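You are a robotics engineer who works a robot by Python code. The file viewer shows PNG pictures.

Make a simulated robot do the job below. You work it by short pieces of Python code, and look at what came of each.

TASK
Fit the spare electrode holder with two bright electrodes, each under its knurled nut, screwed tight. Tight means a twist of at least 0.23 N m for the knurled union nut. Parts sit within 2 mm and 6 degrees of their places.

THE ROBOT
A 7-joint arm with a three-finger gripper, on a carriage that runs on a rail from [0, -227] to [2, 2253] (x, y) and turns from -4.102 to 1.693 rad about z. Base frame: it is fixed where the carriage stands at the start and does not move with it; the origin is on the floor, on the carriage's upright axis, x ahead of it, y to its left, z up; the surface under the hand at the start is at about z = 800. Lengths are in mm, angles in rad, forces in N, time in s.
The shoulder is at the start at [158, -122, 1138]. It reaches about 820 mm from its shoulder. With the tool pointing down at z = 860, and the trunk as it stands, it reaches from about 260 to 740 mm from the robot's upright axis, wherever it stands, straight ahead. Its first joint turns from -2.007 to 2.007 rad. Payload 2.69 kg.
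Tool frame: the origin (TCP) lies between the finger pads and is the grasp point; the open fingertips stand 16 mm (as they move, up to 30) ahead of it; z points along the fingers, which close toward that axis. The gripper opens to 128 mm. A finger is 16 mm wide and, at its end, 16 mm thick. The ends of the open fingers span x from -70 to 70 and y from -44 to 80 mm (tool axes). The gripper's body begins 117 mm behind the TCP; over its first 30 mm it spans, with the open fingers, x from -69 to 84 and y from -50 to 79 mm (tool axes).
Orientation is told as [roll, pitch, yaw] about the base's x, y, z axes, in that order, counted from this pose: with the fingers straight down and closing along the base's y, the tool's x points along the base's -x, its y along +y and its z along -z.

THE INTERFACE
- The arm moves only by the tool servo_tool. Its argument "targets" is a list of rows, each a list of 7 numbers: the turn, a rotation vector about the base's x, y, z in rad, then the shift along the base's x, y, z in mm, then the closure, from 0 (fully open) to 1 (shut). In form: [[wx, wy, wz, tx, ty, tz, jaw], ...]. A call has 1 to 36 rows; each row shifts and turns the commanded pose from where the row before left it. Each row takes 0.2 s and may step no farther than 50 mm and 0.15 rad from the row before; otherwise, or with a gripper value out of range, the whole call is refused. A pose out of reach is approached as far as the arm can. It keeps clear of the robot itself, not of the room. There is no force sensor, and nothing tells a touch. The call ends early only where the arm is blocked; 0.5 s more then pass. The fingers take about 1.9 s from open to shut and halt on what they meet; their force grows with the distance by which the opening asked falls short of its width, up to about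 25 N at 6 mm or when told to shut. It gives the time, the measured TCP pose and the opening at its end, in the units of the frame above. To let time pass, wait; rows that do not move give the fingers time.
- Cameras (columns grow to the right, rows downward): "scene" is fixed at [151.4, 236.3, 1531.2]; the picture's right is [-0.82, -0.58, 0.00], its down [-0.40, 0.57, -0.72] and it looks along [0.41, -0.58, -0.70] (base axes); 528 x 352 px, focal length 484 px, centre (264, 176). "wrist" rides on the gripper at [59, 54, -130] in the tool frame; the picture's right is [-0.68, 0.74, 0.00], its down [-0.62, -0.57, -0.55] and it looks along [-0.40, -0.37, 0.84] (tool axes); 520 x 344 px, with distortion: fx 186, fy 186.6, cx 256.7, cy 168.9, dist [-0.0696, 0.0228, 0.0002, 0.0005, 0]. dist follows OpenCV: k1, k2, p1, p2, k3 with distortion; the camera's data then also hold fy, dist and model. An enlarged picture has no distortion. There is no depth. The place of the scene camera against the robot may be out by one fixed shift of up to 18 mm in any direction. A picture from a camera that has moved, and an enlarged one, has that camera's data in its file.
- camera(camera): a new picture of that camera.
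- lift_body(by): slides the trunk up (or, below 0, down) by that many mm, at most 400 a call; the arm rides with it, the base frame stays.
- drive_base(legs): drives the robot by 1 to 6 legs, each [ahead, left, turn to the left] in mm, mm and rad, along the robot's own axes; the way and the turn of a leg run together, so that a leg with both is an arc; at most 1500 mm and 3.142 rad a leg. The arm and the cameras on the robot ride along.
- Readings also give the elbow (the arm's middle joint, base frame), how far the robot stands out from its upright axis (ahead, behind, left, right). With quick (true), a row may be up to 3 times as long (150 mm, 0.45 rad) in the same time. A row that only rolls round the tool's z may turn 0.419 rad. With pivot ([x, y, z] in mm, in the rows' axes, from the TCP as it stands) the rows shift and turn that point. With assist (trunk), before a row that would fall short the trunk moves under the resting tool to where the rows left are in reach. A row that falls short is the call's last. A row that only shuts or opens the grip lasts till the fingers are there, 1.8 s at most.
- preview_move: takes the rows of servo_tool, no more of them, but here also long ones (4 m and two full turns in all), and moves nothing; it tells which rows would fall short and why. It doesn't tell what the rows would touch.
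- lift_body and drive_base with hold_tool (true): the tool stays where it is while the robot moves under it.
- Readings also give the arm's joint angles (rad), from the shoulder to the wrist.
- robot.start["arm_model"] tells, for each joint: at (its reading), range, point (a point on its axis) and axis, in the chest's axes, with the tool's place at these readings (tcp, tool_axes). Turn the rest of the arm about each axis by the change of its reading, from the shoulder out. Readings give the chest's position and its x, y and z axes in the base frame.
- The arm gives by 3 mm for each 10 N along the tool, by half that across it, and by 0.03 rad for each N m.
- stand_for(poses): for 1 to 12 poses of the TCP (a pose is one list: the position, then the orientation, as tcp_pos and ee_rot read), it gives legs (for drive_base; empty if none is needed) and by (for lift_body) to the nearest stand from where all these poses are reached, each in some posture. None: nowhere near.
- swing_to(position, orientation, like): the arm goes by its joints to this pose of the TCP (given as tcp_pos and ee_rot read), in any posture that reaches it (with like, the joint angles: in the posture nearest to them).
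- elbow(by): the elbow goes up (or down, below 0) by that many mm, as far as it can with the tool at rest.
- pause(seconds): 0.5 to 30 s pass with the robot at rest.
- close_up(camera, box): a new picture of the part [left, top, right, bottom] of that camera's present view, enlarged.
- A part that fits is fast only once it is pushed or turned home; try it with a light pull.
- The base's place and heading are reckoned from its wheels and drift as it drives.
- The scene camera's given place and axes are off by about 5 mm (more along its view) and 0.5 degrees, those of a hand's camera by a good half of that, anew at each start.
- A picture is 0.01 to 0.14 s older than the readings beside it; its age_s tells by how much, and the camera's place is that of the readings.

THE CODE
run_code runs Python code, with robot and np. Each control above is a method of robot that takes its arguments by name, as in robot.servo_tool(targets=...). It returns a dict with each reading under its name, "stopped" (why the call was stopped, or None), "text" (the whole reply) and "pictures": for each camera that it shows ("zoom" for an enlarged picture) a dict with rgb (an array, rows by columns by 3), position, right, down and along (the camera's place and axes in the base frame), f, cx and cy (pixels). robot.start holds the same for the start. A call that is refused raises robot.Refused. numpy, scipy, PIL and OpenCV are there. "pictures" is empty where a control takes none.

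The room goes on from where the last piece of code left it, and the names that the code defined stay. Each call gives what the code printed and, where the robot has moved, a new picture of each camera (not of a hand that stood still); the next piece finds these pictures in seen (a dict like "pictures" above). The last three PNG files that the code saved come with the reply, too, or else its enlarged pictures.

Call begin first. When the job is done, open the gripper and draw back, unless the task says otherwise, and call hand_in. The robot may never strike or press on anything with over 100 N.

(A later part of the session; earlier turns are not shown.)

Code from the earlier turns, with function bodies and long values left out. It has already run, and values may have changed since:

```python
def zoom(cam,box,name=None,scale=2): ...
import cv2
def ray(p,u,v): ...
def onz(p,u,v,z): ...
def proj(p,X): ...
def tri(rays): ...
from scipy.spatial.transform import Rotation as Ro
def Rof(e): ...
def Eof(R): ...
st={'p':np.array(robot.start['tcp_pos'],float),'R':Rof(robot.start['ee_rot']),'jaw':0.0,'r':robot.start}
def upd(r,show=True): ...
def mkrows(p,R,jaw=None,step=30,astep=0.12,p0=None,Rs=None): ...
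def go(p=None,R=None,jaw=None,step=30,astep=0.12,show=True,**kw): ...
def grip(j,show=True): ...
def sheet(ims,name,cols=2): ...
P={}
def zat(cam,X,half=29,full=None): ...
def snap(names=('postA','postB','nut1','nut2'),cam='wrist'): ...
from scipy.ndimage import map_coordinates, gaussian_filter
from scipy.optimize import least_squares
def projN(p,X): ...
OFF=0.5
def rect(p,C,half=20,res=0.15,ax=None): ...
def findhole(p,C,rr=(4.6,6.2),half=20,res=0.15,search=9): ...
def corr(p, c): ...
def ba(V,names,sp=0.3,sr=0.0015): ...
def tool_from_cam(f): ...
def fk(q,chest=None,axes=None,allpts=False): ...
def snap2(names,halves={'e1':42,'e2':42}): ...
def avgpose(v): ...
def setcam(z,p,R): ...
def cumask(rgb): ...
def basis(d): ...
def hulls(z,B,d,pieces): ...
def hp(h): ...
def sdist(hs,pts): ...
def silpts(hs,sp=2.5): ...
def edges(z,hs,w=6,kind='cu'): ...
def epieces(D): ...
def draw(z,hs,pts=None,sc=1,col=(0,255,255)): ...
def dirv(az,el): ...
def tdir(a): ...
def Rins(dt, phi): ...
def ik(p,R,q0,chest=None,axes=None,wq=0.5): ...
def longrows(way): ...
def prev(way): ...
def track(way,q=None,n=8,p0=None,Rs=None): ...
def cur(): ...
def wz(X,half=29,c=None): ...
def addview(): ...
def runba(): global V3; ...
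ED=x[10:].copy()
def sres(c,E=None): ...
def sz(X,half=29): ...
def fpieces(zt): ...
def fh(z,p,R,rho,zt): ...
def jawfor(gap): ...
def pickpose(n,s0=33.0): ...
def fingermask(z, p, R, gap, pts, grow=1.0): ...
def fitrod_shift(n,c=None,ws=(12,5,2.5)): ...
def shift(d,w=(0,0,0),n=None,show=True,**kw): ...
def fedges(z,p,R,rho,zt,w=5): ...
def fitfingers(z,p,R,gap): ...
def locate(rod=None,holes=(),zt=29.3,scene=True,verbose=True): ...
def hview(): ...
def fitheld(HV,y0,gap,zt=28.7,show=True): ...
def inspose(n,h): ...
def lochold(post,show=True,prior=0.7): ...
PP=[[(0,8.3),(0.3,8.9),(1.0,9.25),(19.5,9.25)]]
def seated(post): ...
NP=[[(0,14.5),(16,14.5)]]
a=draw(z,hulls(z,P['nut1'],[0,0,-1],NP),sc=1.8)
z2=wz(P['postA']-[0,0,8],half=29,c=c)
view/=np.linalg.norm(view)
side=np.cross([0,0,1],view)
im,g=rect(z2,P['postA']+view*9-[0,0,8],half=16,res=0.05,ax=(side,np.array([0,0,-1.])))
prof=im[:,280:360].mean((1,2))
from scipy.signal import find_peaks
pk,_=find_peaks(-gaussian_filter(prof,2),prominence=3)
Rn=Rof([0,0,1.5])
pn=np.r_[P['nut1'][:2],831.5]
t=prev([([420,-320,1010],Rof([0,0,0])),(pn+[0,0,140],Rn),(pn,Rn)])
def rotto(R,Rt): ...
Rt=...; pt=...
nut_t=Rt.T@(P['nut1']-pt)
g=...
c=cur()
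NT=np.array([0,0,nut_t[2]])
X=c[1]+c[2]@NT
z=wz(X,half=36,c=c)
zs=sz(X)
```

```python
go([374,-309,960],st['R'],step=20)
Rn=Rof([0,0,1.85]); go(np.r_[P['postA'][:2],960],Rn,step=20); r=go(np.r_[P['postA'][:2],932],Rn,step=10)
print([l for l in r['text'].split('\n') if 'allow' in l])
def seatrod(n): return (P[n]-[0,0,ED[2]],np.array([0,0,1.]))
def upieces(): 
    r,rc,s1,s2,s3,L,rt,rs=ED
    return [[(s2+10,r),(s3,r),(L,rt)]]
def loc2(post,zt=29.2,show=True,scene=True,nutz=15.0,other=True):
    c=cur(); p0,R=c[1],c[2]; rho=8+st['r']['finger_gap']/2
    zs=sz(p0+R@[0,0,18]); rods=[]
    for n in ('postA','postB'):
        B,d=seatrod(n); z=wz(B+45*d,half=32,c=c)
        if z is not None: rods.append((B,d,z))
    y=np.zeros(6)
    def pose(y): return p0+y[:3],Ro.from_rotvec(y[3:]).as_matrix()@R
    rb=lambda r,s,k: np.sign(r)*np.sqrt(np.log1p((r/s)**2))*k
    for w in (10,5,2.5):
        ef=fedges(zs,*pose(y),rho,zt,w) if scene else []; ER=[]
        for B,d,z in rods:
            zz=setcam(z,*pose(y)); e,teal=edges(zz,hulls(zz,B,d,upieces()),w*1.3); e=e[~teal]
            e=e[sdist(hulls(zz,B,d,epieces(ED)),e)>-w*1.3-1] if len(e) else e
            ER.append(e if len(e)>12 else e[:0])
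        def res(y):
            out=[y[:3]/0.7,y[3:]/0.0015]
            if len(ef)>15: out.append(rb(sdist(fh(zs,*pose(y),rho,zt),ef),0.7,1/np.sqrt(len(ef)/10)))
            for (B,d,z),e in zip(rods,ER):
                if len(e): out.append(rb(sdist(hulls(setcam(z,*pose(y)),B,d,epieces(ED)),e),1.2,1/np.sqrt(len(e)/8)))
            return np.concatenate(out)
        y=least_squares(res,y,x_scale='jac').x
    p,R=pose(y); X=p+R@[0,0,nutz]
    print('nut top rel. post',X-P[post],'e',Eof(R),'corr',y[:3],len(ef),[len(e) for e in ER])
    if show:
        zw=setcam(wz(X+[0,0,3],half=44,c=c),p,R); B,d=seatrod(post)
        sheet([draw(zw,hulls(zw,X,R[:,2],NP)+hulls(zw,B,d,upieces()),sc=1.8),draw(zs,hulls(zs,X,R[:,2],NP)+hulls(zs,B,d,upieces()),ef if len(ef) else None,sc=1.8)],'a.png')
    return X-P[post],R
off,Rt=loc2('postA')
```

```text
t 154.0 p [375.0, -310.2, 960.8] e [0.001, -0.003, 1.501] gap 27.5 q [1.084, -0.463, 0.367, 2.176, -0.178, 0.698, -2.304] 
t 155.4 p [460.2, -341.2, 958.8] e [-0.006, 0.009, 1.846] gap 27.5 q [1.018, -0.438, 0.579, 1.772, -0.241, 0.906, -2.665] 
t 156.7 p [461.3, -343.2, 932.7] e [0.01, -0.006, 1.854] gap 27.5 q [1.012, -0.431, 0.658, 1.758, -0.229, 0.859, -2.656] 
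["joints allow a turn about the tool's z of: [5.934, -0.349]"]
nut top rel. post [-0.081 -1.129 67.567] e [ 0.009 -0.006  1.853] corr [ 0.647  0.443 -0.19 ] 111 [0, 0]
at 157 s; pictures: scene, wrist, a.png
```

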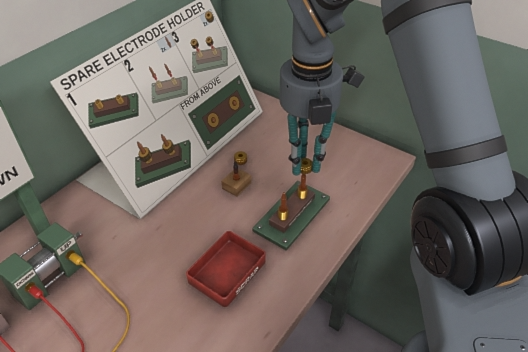

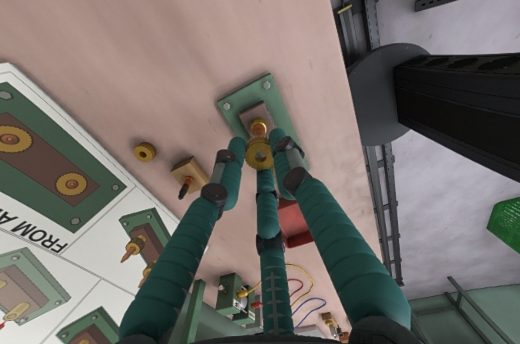

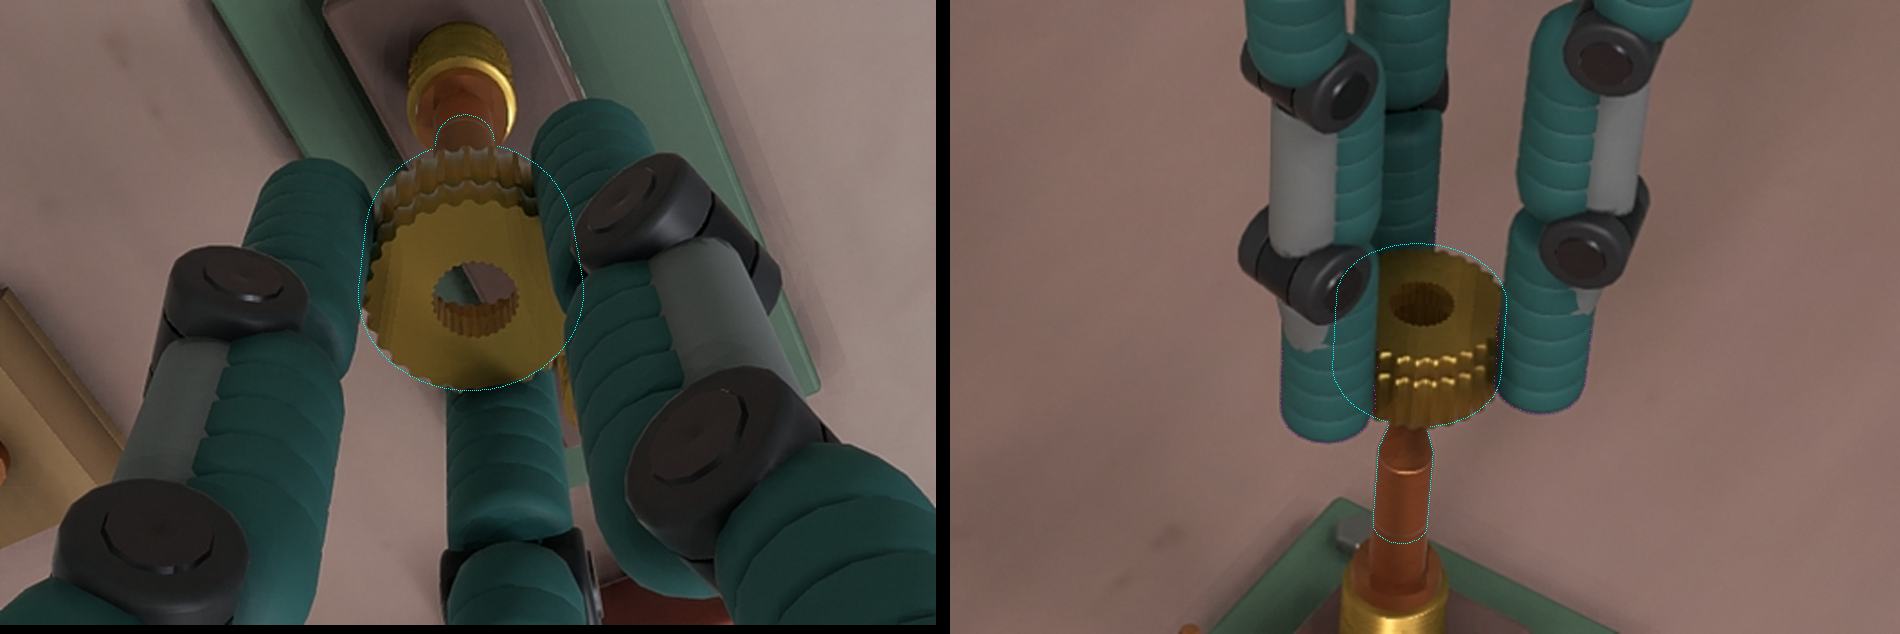

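```python
shift(np.array([0,0,52])-off,rotto(Rn,Rt)*0.7,n=4)
off,Rt=loc2('postA',show=False)
shift(np.array([0,0,40])-off,n=4)
off,Rt=loc2('postA')
```

```text
t 157.7 p [462.6, -340.8, 917.4] e [-0.001, -0.002, 1.847] gap 27.5 q [1.018, -0.44, 0.684, 1.787, -0.199, 0.778, -2.63] 
nut top rel. post [ 0.432  0.536 51.928] e [-0.002 -0.001  1.847] corr [-0.32  -0.421 -0.001] 101 [0, 15]
t 158.9 p [461.0, -342.2, 904.6] e [-0.001, -0.002, 1.847] gap 27.5 q [1.019, -0.44, 0.714, 1.792, -0.187, 0.737, -2.621] 
nut top rel. post [-0.329 -0.416 39.562] e [-0.002 -0.002  1.848] corr [0.73  0.104 0.29 ] 95 [29, 59]
at 159 s; pictures: scene, wrist, a.png
```

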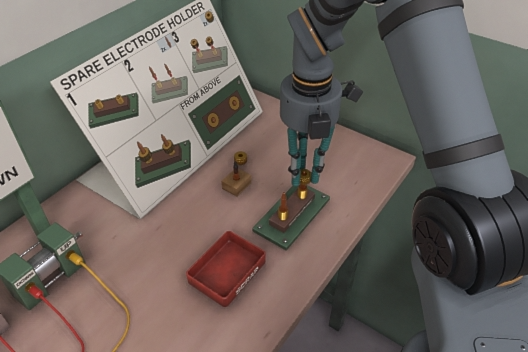

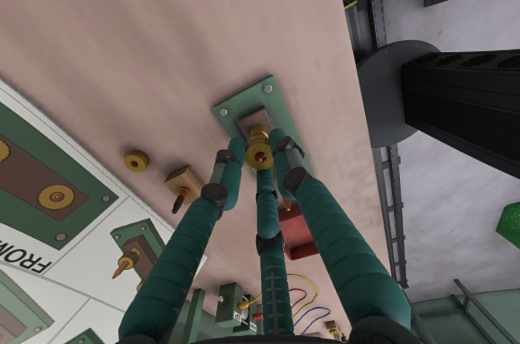

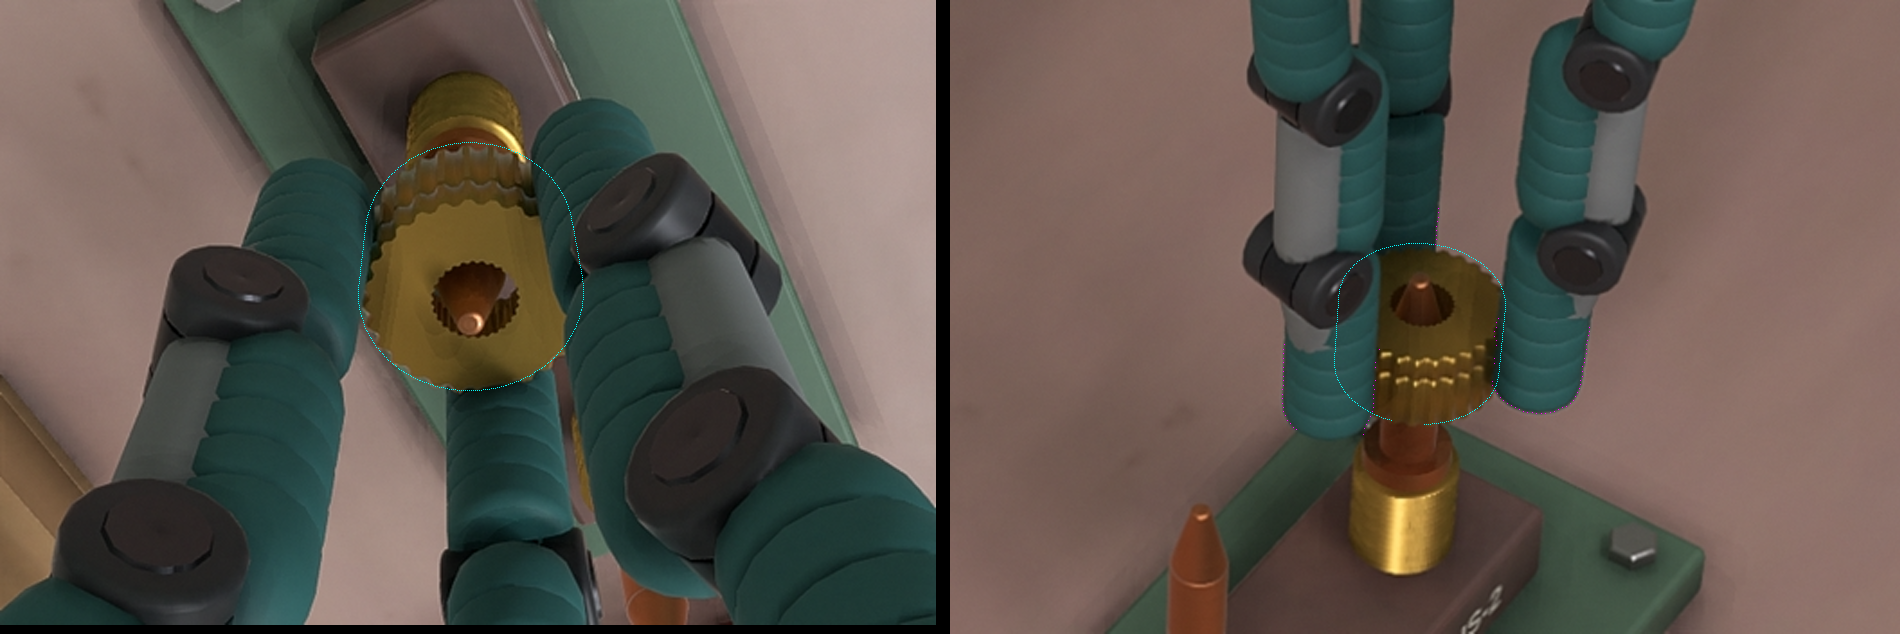

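```python
shift([0.75,0.2,-9.5],n=4)
off,Rt=loc2('postA',show=False)
shift(np.array([0.4,-0.2,18])-off,n=5)
off,Rt=loc2('postA')
```

```text
t 160.2 p [462.2, -340.8, 895.1] e [-0.001, -0.002, 1.847] gap 27.5 q [1.018, -0.442, 0.738, 1.794, -0.178, 0.707, -2.609] 
nut top rel. post [ 0.661  0.477 30.216] e [-0.001 -0.001  1.848] corr [ 0.458  0.173 -0.158] 91 [45, 84]
t 161.4 p [461.7, -342.5, 882.7] e [-0.001, -0.002, 1.847] gap 27.5 q [1.019, -0.442, 0.77, 1.796, -0.168, 0.668, -2.601] 
nut top rel. post [ 0.453  0.006 17.997] e [-0.002 -0.002  1.847] corr [ 1.014  0.46  -0.106] 72 [75, 117]
at 161 s; pictures: scene, wrist, a.png
```

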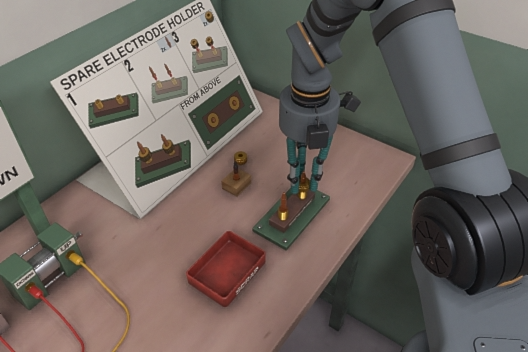

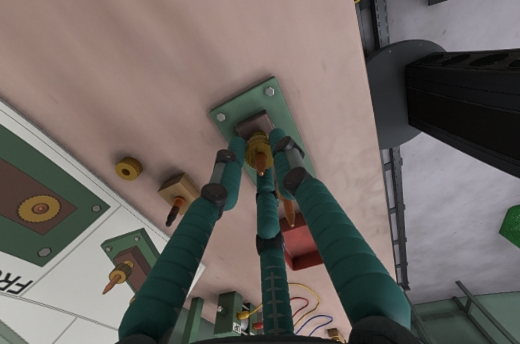

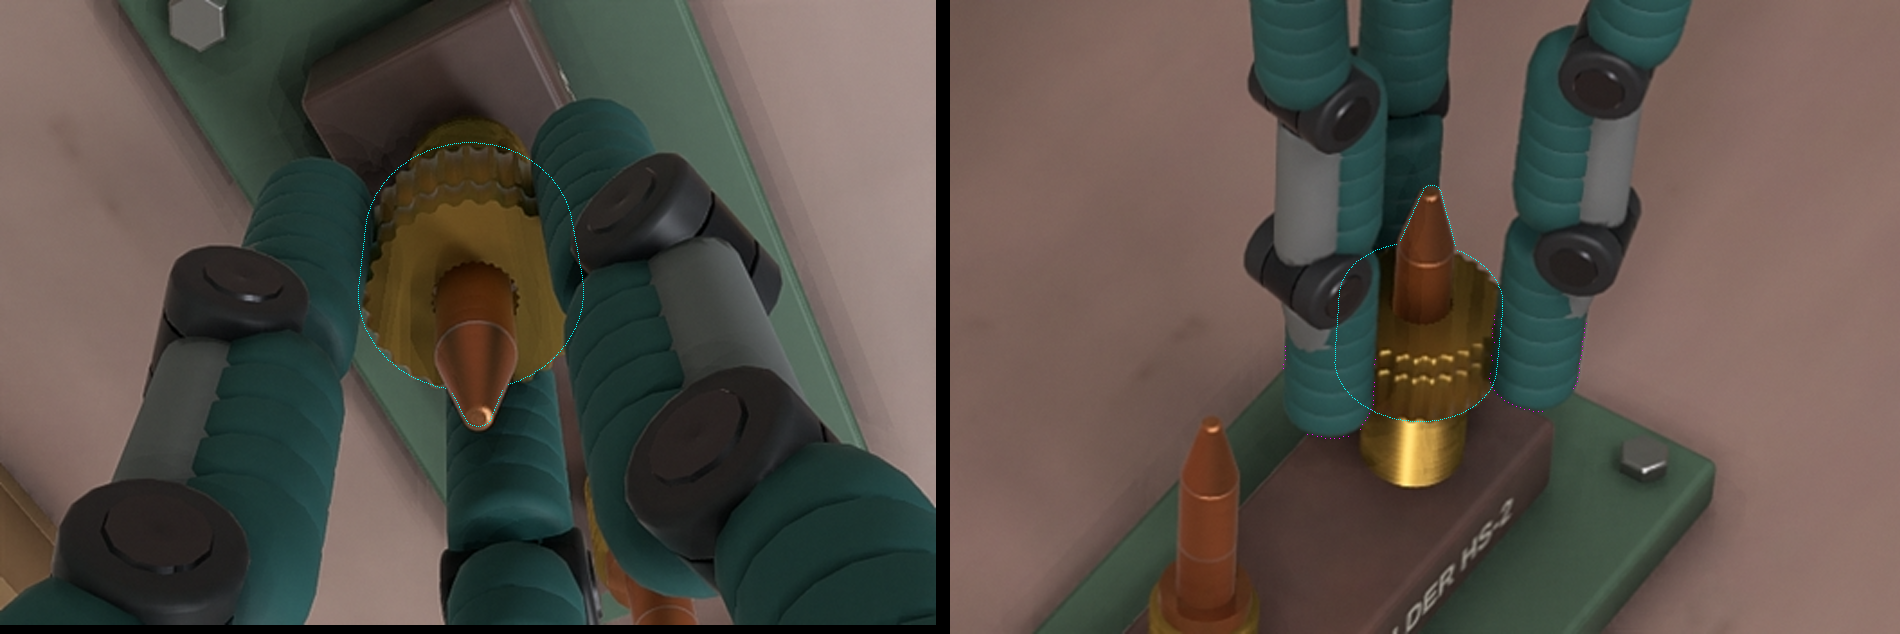

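```python
cmdz=off[2]
for i in range(5):
    shift([0,0,-1.3],n=1,show=False); cmdz-=1.3
    print('cmd',round(cmdz,2),'tcp',st['p']); off,Rt=loc2('postA',show=(i==4))
    if off[2]-cmdz>1.6: loc2('postA'); break
```

```text
cmd 16.7 tcp [ 461.2 -341.7  882.1]
nut top rel. post [ 0.512 -0.241 16.658] e [-0.003 -0.002  1.848] corr [ 0.874  0.51  -0.694] 76 [73, 117]
cmd 15.4 tcp [ 462.5 -342.2  880.2]
nut top rel. post [ 0.277 -0.566 15.114] e [-0.001 -0.001  1.847] corr [-0.002  0.074 -0.796] 74 [58, 116]
cmd 14.1 tcp [ 462.5 -342.2  880.2]
nut top rel. post [ 0.299 -0.567 15.149] e [-0.001 -0.     1.847] corr [ 0.011  0.109 -0.758] 74 [57, 118]
cmd 12.8 tcp [ 462.5 -342.2  880.2]
nut top rel. post [ 0.28  -0.516 15.237] e [-0.003 -0.     1.847] corr [-0.003  0.118 -0.672] 74 [65, 118]
nut top rel. post [ 0.288 -0.514 15.225] e [-0.003 -0.     1.847] corr [ 0.006  0.12  -0.684] 75 [60, 118]
at 164 s; pictures: scene, wrist, a.png
```

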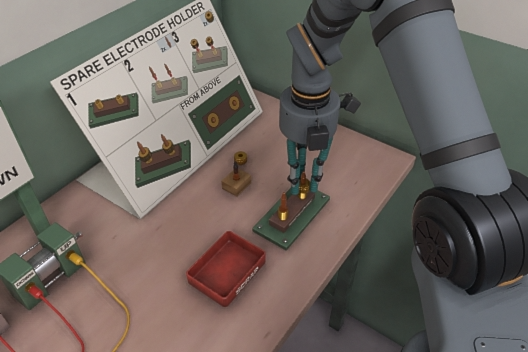

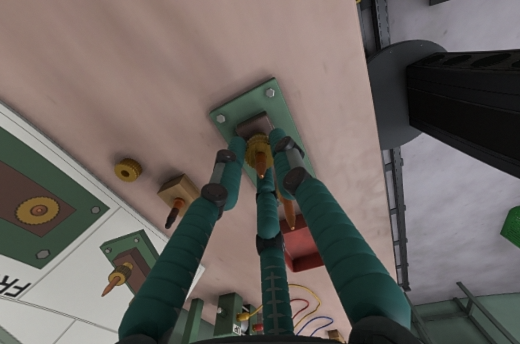

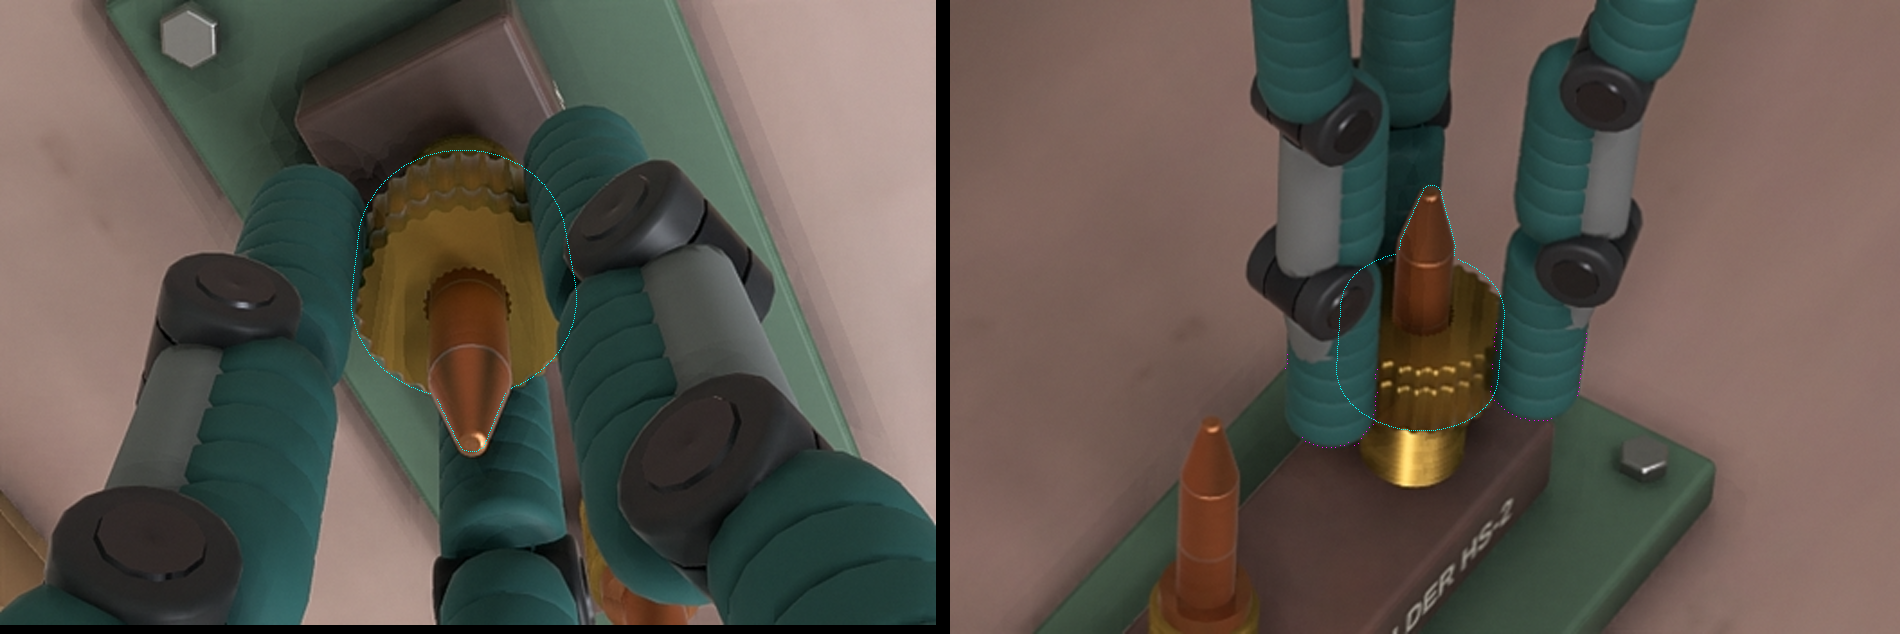

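```python
def nutview():
    c=cur(); return robot.close_up(camera='wrist',box=[217,124,303,182])['pictures']['zoom']
def turn(a,dz=0,per=0.14,d=(0,0),show=True):
    n=int(np.ceil(abs(a)/per)); rows=[[0,0,float(a/n),float(d[0]/n),float(d[1]/n),float(dz/n),float(st['jaw'])]]*n
    for i in range(0,n,36):
        r=robot.servo_tool(targets=rows[i:i+36]); upd(r,show)
        if r['stopped']: print(r['text']); break
    return r
ims=[nutview()['rgb']]
for i in range(4):
    r=turn(-1.4,dz=-0.1)
    off,Rt=loc2('postA',show=(i==3)); ims.append(nutview()['rgb'])
    if r['stopped']: break
sheet(ims,'b.png',3); print([l for l in r['text'].split('\n') if 'allow' in l])
```

```text
t 166.0 p [460.2, -342.1, 879.8] e [-0.003, 0.002, 0.446] gap 27.5 q [0.922, -0.307, 0.761, 1.831, -0.168, 0.634, -1.22] 
nut top rel. post [-0.908 -0.349 15.249] e [-0.004  0.002  0.447] corr [-0.344 -0.068  0.2  ] 122 [46, 90]
t 168.4 p [461.2, -340.7, 880.0] e [-0.003, 0.002, -0.949] gap 27.5 q [0.74, -0.052, 0.754, 1.852, -0.166, 0.623, 0.106] 
nut top rel. post [-0.444 -0.509 13.861] e [-0.002  0.003 -0.949] corr [-0.555 -1.331 -0.923] 77 [50, 13]
t 170.7 p [462.9, -339.9, 879.1] e [-0.004, -0.001, -2.347] gap 27.5 q [0.536, 0.239, 0.761, 1.836, -0.164, 0.634, 1.412] 
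nut top rel. post [ 0.543  0.323 13.934] e [-0.004 -0.001 -2.348] corr [-0.665 -0.921 -0.244] 78 [62, 102]
t 173.0 p [461.4, -342.0, 878.7] e [-0.004, 0.002, 2.534] gap 27.5 q [0.365, 0.478, 0.787, 1.787, -0.162, 0.656, 2.733] 
nut top rel. post [ 0.494 -0.547 13.615] e [-0.003  0.002  2.534] corr [ 0.463 -0.043 -0.58 ] 118 [69, 98]
["joints allow a turn about the tool's z of: [0.349, -5.934]"]
at 173 s; pictures: scene, wrist, a.png, b.png
```

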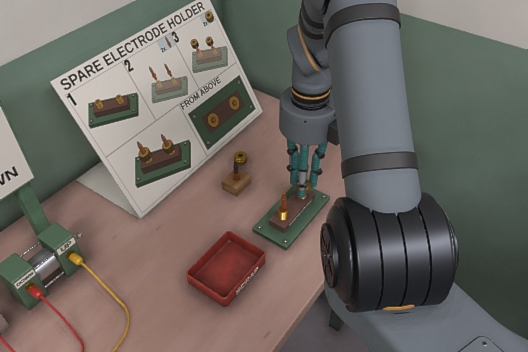

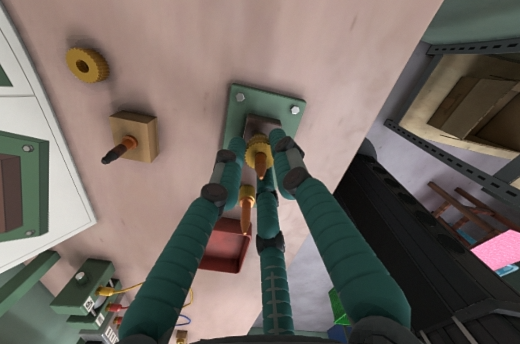

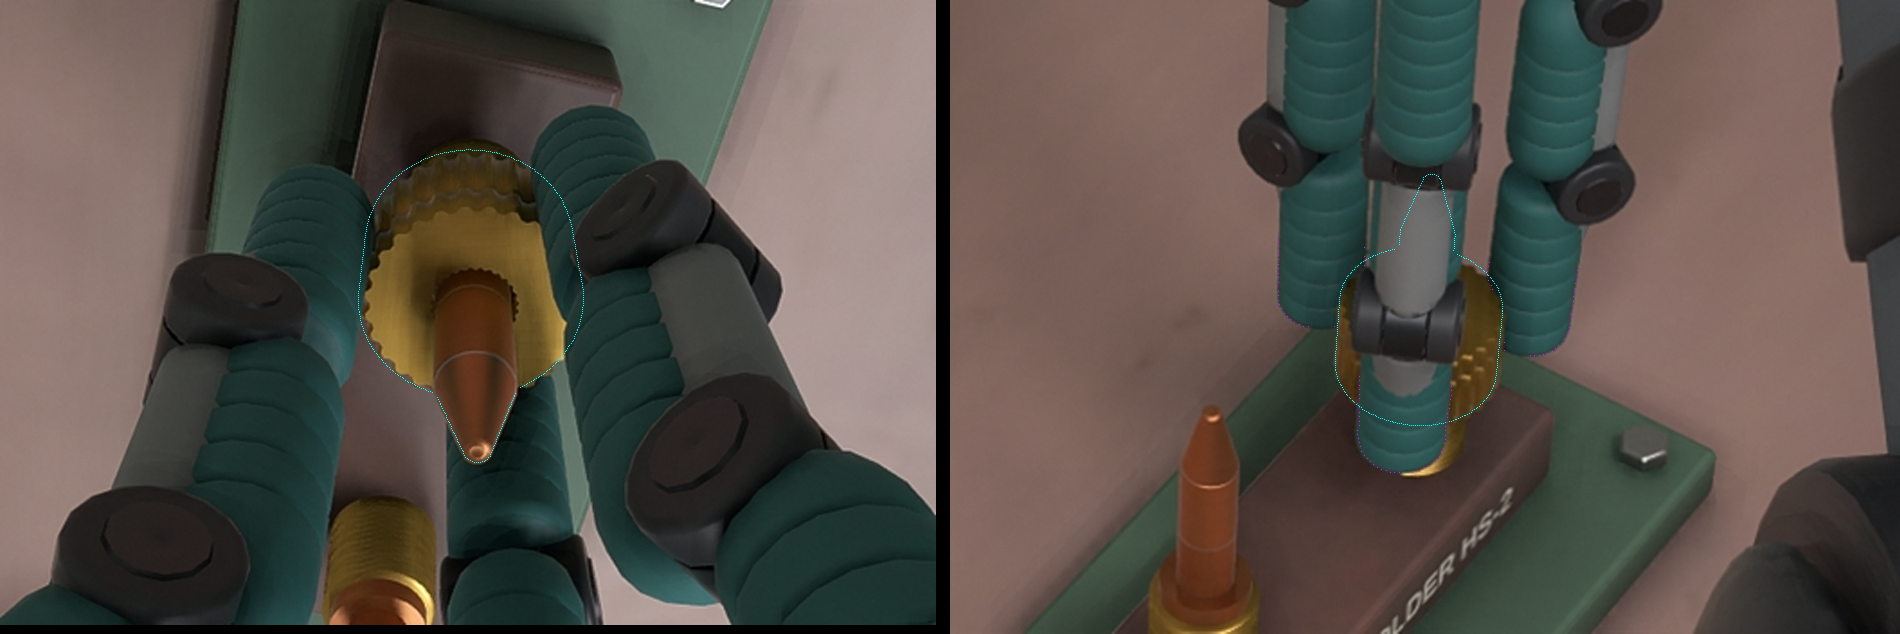

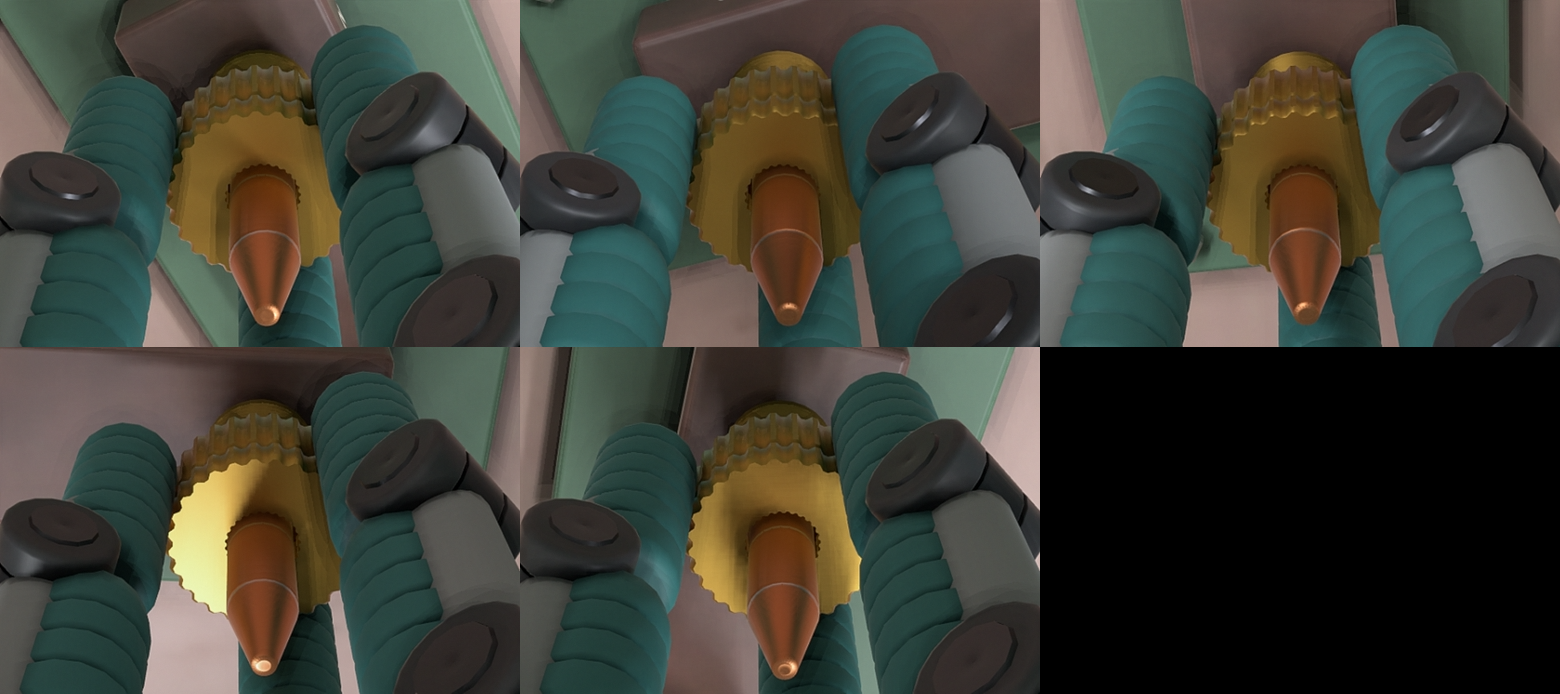

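```python
def nutheight(post,h0,zs=None):
    zs=sz(P[post]+[0,0,10]) if zs is None else zs; h=h0
    NPm=[[(0,13.9),(0.5,14.25),(16,14.25)]]
    for w in (7,4,2.5):
        hs=hulls(zs,P[post]+[0,0,h],[0,0,-1],NPm); e,teal=edges(zs,hs,w,kind='br')
        e=e[sdist(hulls(zs,P[post],[0,0,-1],PP),e)>2]
        e=e[sdist(hulls(zs,*seatrod(post),upieces()),e)>2]
        o=least_squares(lambda h:sdist(hulls(zs,P[post]+[0,0,h[0]],[0,0,-1],NPm),e),[h],loss='cauchy',f_scale=0.7); h=o.x[0]
    return h,len(e),draw(zs,hulls(zs,P[post]+[0,0,h],[0,0,-1],NPm),e,sc=1.8)
shift([0,0,1.0],n=1); grip(jawfor(40))
r=turn(5.6,per=0.35)
off,Rt=loc2('postA',zt=29.7,show=False)
h,n,im=nutheight('postA',13.7); print('nut top',h,n)
sheet([im,cv2.resize(nutview()['rgb'],None,fx=1.8,fy=1.8,interpolation=cv2.INTER_CUBIC)],'a.png')
```

```text
t 173.3 p [461.4, -342.0, 878.7] e [-0.003, 0.003, 2.536] gap 27.5 q [0.365, 0.48, 0.785, 1.791, -0.162, 0.653, 2.733] 
t 174.1 p [462.0, -341.0, 880.1] e [-0.003, 0.002, 2.536] gap 40.1 q [0.363, 0.48, 0.782, 1.794, -0.162, 0.654, 2.733] 
t 177.8 p [461.2, -340.9, 880.1] e [-0.003, -0.002, 1.855] gap 40.1 q [1.056, -0.489, 0.787, 1.785, -0.162, 0.66, -2.595] 
nut top rel. post [-0.658 -0.207 14.015] e [-0.003 -0.002  1.854] corr [-0.172 -0.07  -0.335] 60 [76, 118]
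nut top 13.652675595066189 55
at 178 s; pictures: scene, wrist, a.png
```

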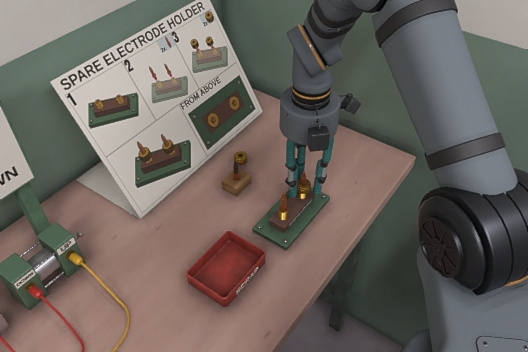

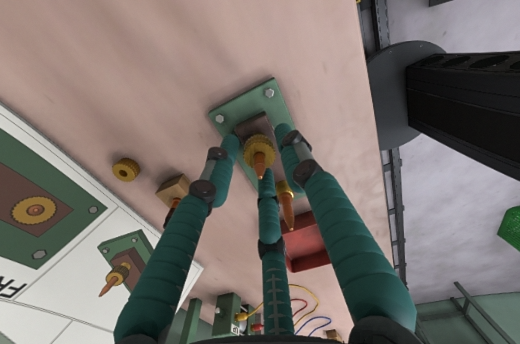

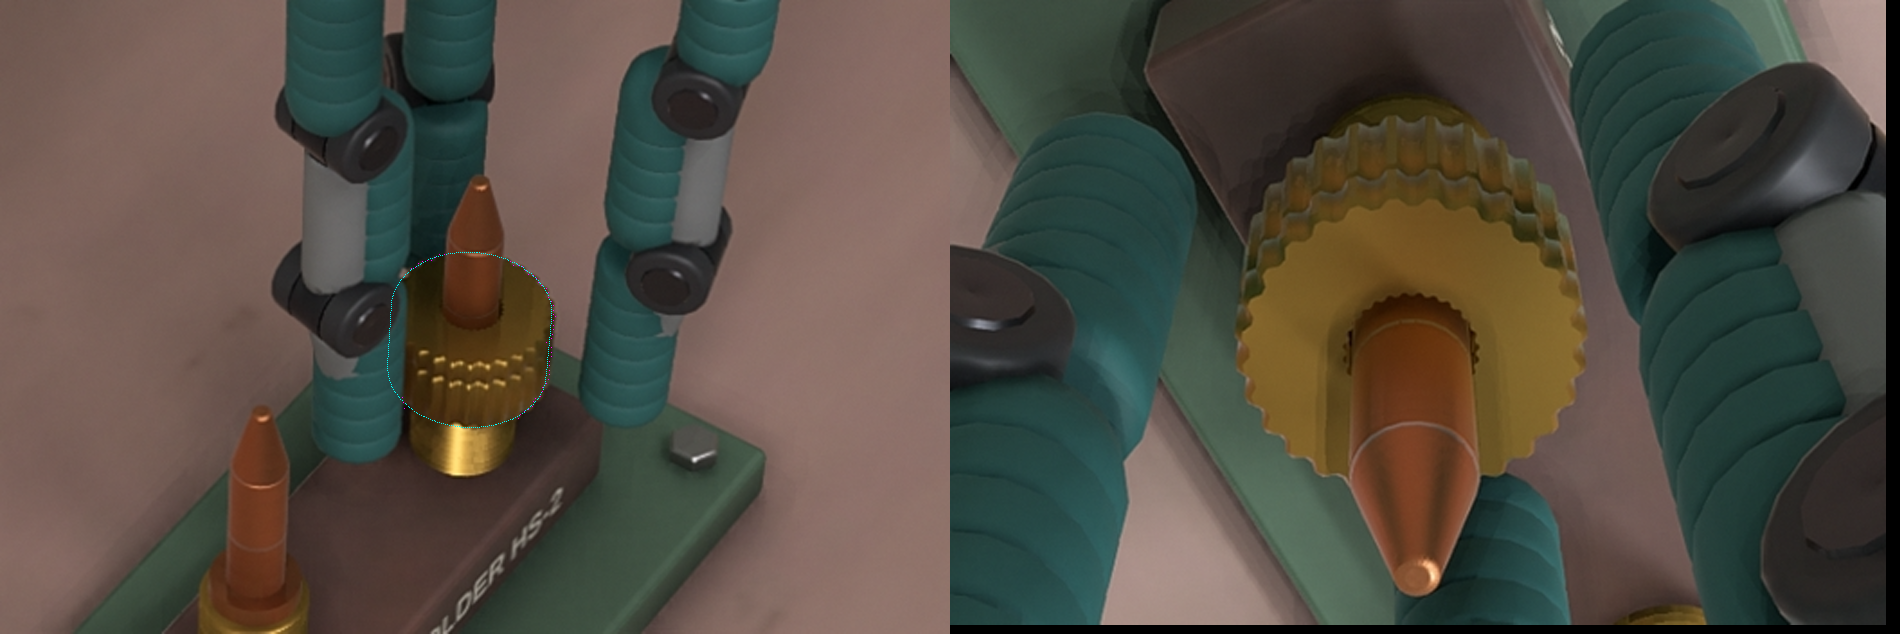

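```python
def knurl(nutz,z=None,N=None,dbg=False):
    z=nutview() if z is None else z; z=setcam(z,np.zeros(3),np.eye(3))
    f=gaussian_filter(z['rgb'].astype(float),(0.6,0.6,0))
    a=np.radians(np.arange(0.,75,0.25))   # near side of the nut, between two fingers
    out=[]
    for rr,zz in ((14.2,nutz+2.5),(14.2,nutz+10)):
        X=np.stack([rr*np.cos(a),rr*np.sin(a),np.full_like(a,zz)],1); uv=projN(z,X)-OFF
        s=sum(map_coordinates(f[...,k],[uv[:,1],uv[:,0]],order=1)*w for k,w in enumerate((1,0,-1))); s=s-gaussian_filter(s,40); s*=np.hanning(len(s))
        if dbg: print([(n,round(abs((s*np.exp(-1j*n*a)).mean()),2)) for n in range(24,37,2)])
        out.append((s*np.exp(-1j*(N or 30)*(a-np.radians(40)))).mean())
    return np.array([-np.angle(o)/(N or 30) for o in out]),np.abs(out)
print(knurl(15.3,dbg=True))
def stroke(post,h,total=5.6,seg=4,g=24.5,nutz=14.5):
    off,Rt=loc2(post,zt=29.7,show=False,nutz=nutz)
    shift(np.array([0,0,h])-off,n=1,show=False)
    grip(jawfor(30),False); grip(jawfor(g)); ims=[]
    z=nutview(); k0,_=knurl(nutz,z); ims.append(z['rgb']); print('phase',k0)
    for i in range(seg):
        r=turn(-total/seg,dz=-1.5*total/seg/2/np.pi)
        z=nutview(); k,amp=knurl(nutz,z); ims.append(z['rgb']); dk=(k-k0+np.pi/30)%(2*np.pi/30)-np.pi/30; print('   slip',dk,amp)
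        if r['stopped'] or np.abs(dk).min()>0.035: return ims,False,(i+1)*total/seg
    return ims,True,total
def windback(post,h,a):
    grip(jawfor(40),False); turn(a,per=0.35); h,n,im=nutheight(post,h); print('nut top',round(h,2),n); return h,im
ims,ok,a=stroke('postA',h)
if ok:
    h,im=windback('postA',h-1.3,a)
    ims2,ok,a=stroke('postA',h); ims+=[ims2[-1]]
    if ok: h,im=windback('postA',h-1.3,a)
sheet(ims,'b.png',3); sheet([im],'a.png',1)
```

```text
[(24, np.float64(1.03)), (26, np.float64(1.92)), (28, np.float64(2.52)), (30, np.float64(2.51)), (32, np.float64(1.91)), (34, np.float64(1.03)), (36, np.float64(0.29))]
[(24, np.float64(0.43)), (26, np.float64(0.55)), (28, np.float64(0.75)), (30, np.float64(0.84)), (32, np.float64(0.72)), (34, np.float64(0.44)), (36, np.float64(0.15))]
(array([-0.087, -0.059]), array([2.51 , 0.843]))
nut top rel. post [-0.655 -0.237 14.456] e [-0.003 -0.002  1.854] corr [-0.169 -0.099 -0.393] 60 [76, 119]
t 179.6 p [462.3, -342.5, 877.9] e [-0.003, -0.003, 1.848] gap 27.5 q [1.052, -0.485, 0.792, 1.778, -0.164, 0.663, -2.59] 
phase [-0.026  0.009]
t 182.2 p [460.8, -342.3, 877.7] e [-0.002, 0.0, 0.443] gap 27.5 q [0.897, -0.274, 0.77, 1.836, -0.161, 0.62, -1.225] 
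   slip [ 0.006 -0.009] [2.17  0.968]
t 184.5 p [460.5, -341.8, 877.5] e [0.0, 0.006, -0.954] gap 27.5 q [0.712, -0.01, 0.764, 1.85, -0.161, 0.616, 0.099] 
   slip [-0.01  -0.055] [1.672 0.579]
t 186.8 p [461.4, -340.4, 878.1] e [-0.001, -0.005, -2.349] gap 27.5 q [0.578, 0.175, 0.761, 1.848, -0.168, 0.618, 1.447] 
   slip [ 0.001 -0.026] [2.478 0.618]
t 189.2 p [463.4, -343.3, 877.1] e [-0.003, -0.005, 2.537] gap 27.5 q [0.37, 0.468, 0.789, 1.782, -0.173, 0.667, 2.737] 
   slip [0.003 0.006] [2.008 0.436]
t 193.5 p [462.9, -342.3, 878.4] e [0.003, 0.003, 1.856] gap 40.2 q [1.011, -0.433, 0.78, 1.798, -0.171, 0.654, -2.597] 
nut top 12.33 64
nut top rel. post [ 0.606  0.143 13.63 ] e [0.001 0.003 1.856] corr [-0.65   0.515 -0.234] 64 [71, 119]
t 195.3 p [462.8, -342.1, 878.2] e [0.0, -0.001, 1.853] gap 27.4 q [1.011, -0.433, 0.782, 1.799, -0.168, 0.649, -2.597] 
phase [0.097 0.027]
t 197.7 p [463.0, -342.8, 877.8] e [0.0, 0.002, 0.446] gap 27.4 q [0.927, -0.314, 0.778, 1.822, -0.162, 0.628, -1.218] 
   slip [ 0.075 -0.008] [1.421 0.71 ]
t 200.4 p [462.4, -342.5, 877.6] e [-0.003, 0.001, -0.951] gap 27.4 q [0.747, -0.059, 0.766, 1.854, -0.157, 0.606, 0.11] 
   slip [0.045 0.066] [2.157 0.302]
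at 200 s; pictures: scene, wrist, b.png, a.png
```

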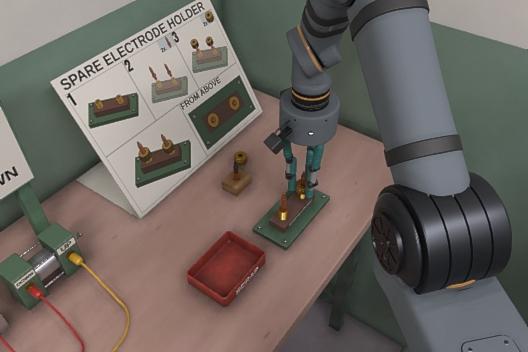

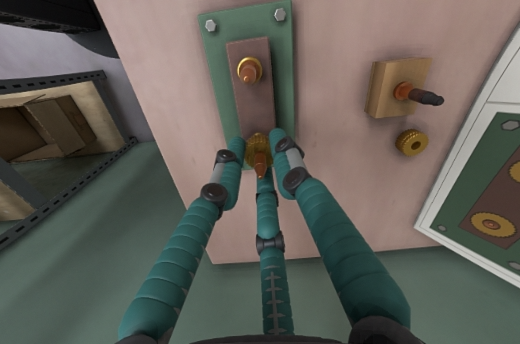

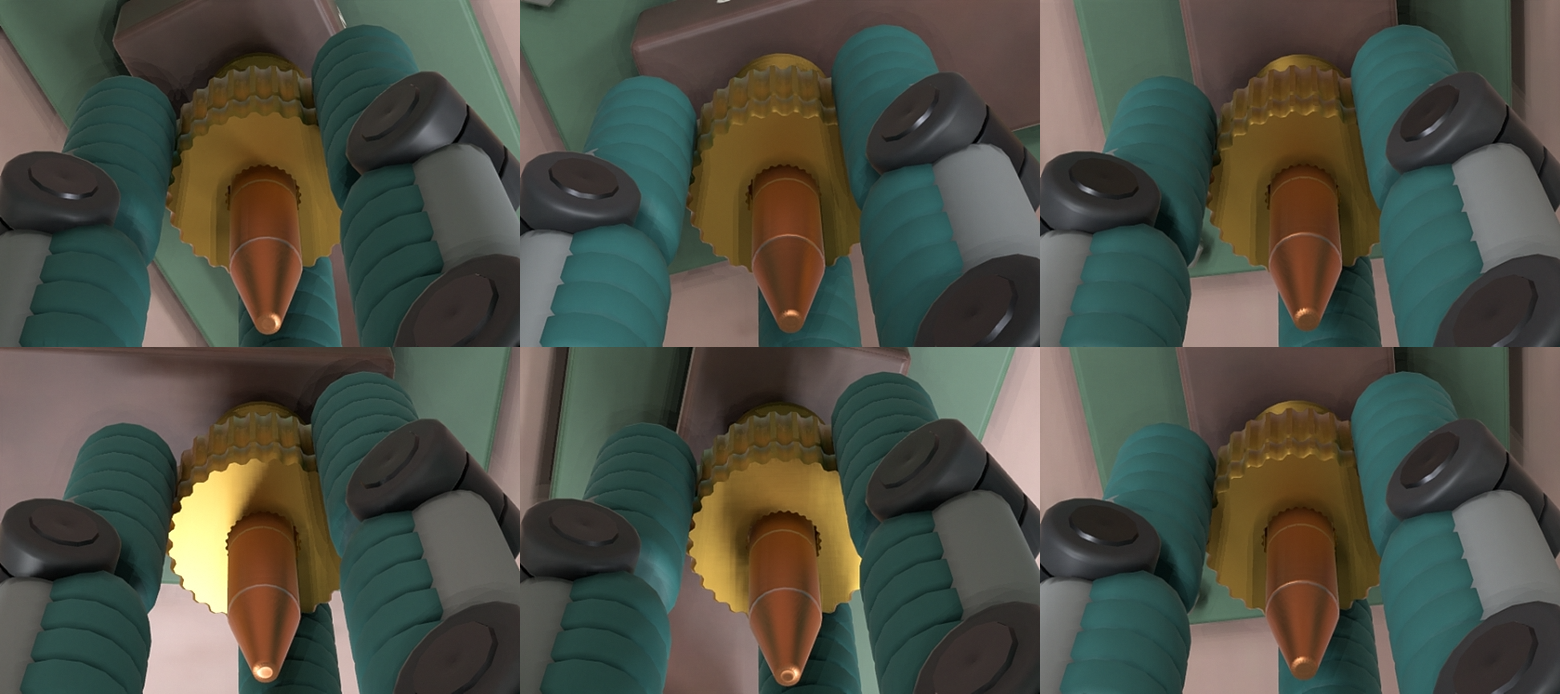

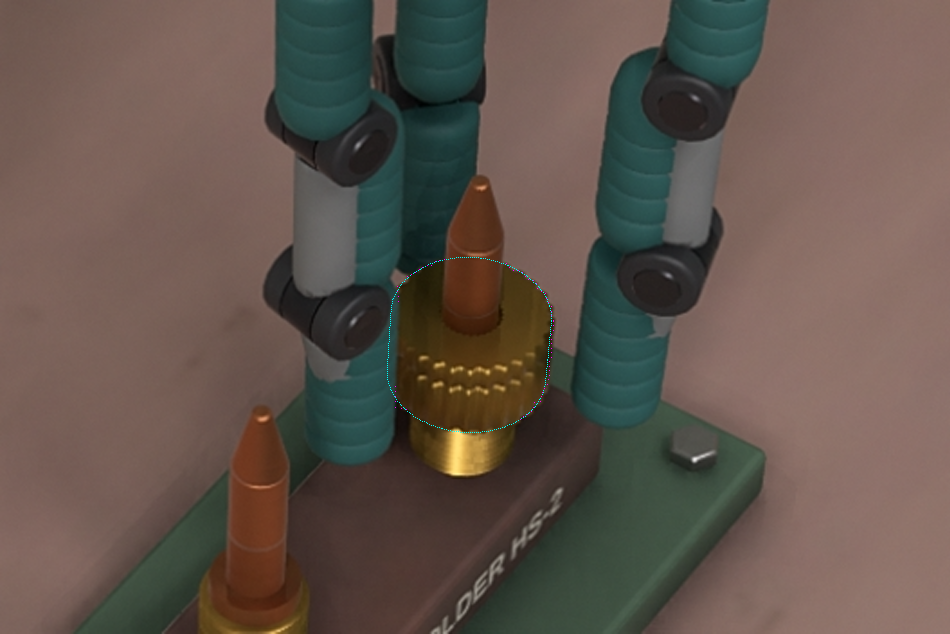

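```python
def crop(im,sc=3): return cv2.resize(im[40:290,155:355],None,fx=sc,fy=sc,interpolation=cv2.INTER_CUBIC)
sheet([crop(i) for i in ims2],'a.png',3)
off,Rt=loc2('postA',show=False,nutz=14.5); print(nutheight('postA',11.7)[:2])
```

```text
nut top rel. post [-0.13  -0.553 12.057] e [-0.003  0.001 -0.951] corr [-0.138 -0.166 -0.602] 75 [49, 0]
(np.float64(11.435327336105487), 45)
at 200 s; pictures: a.png
```

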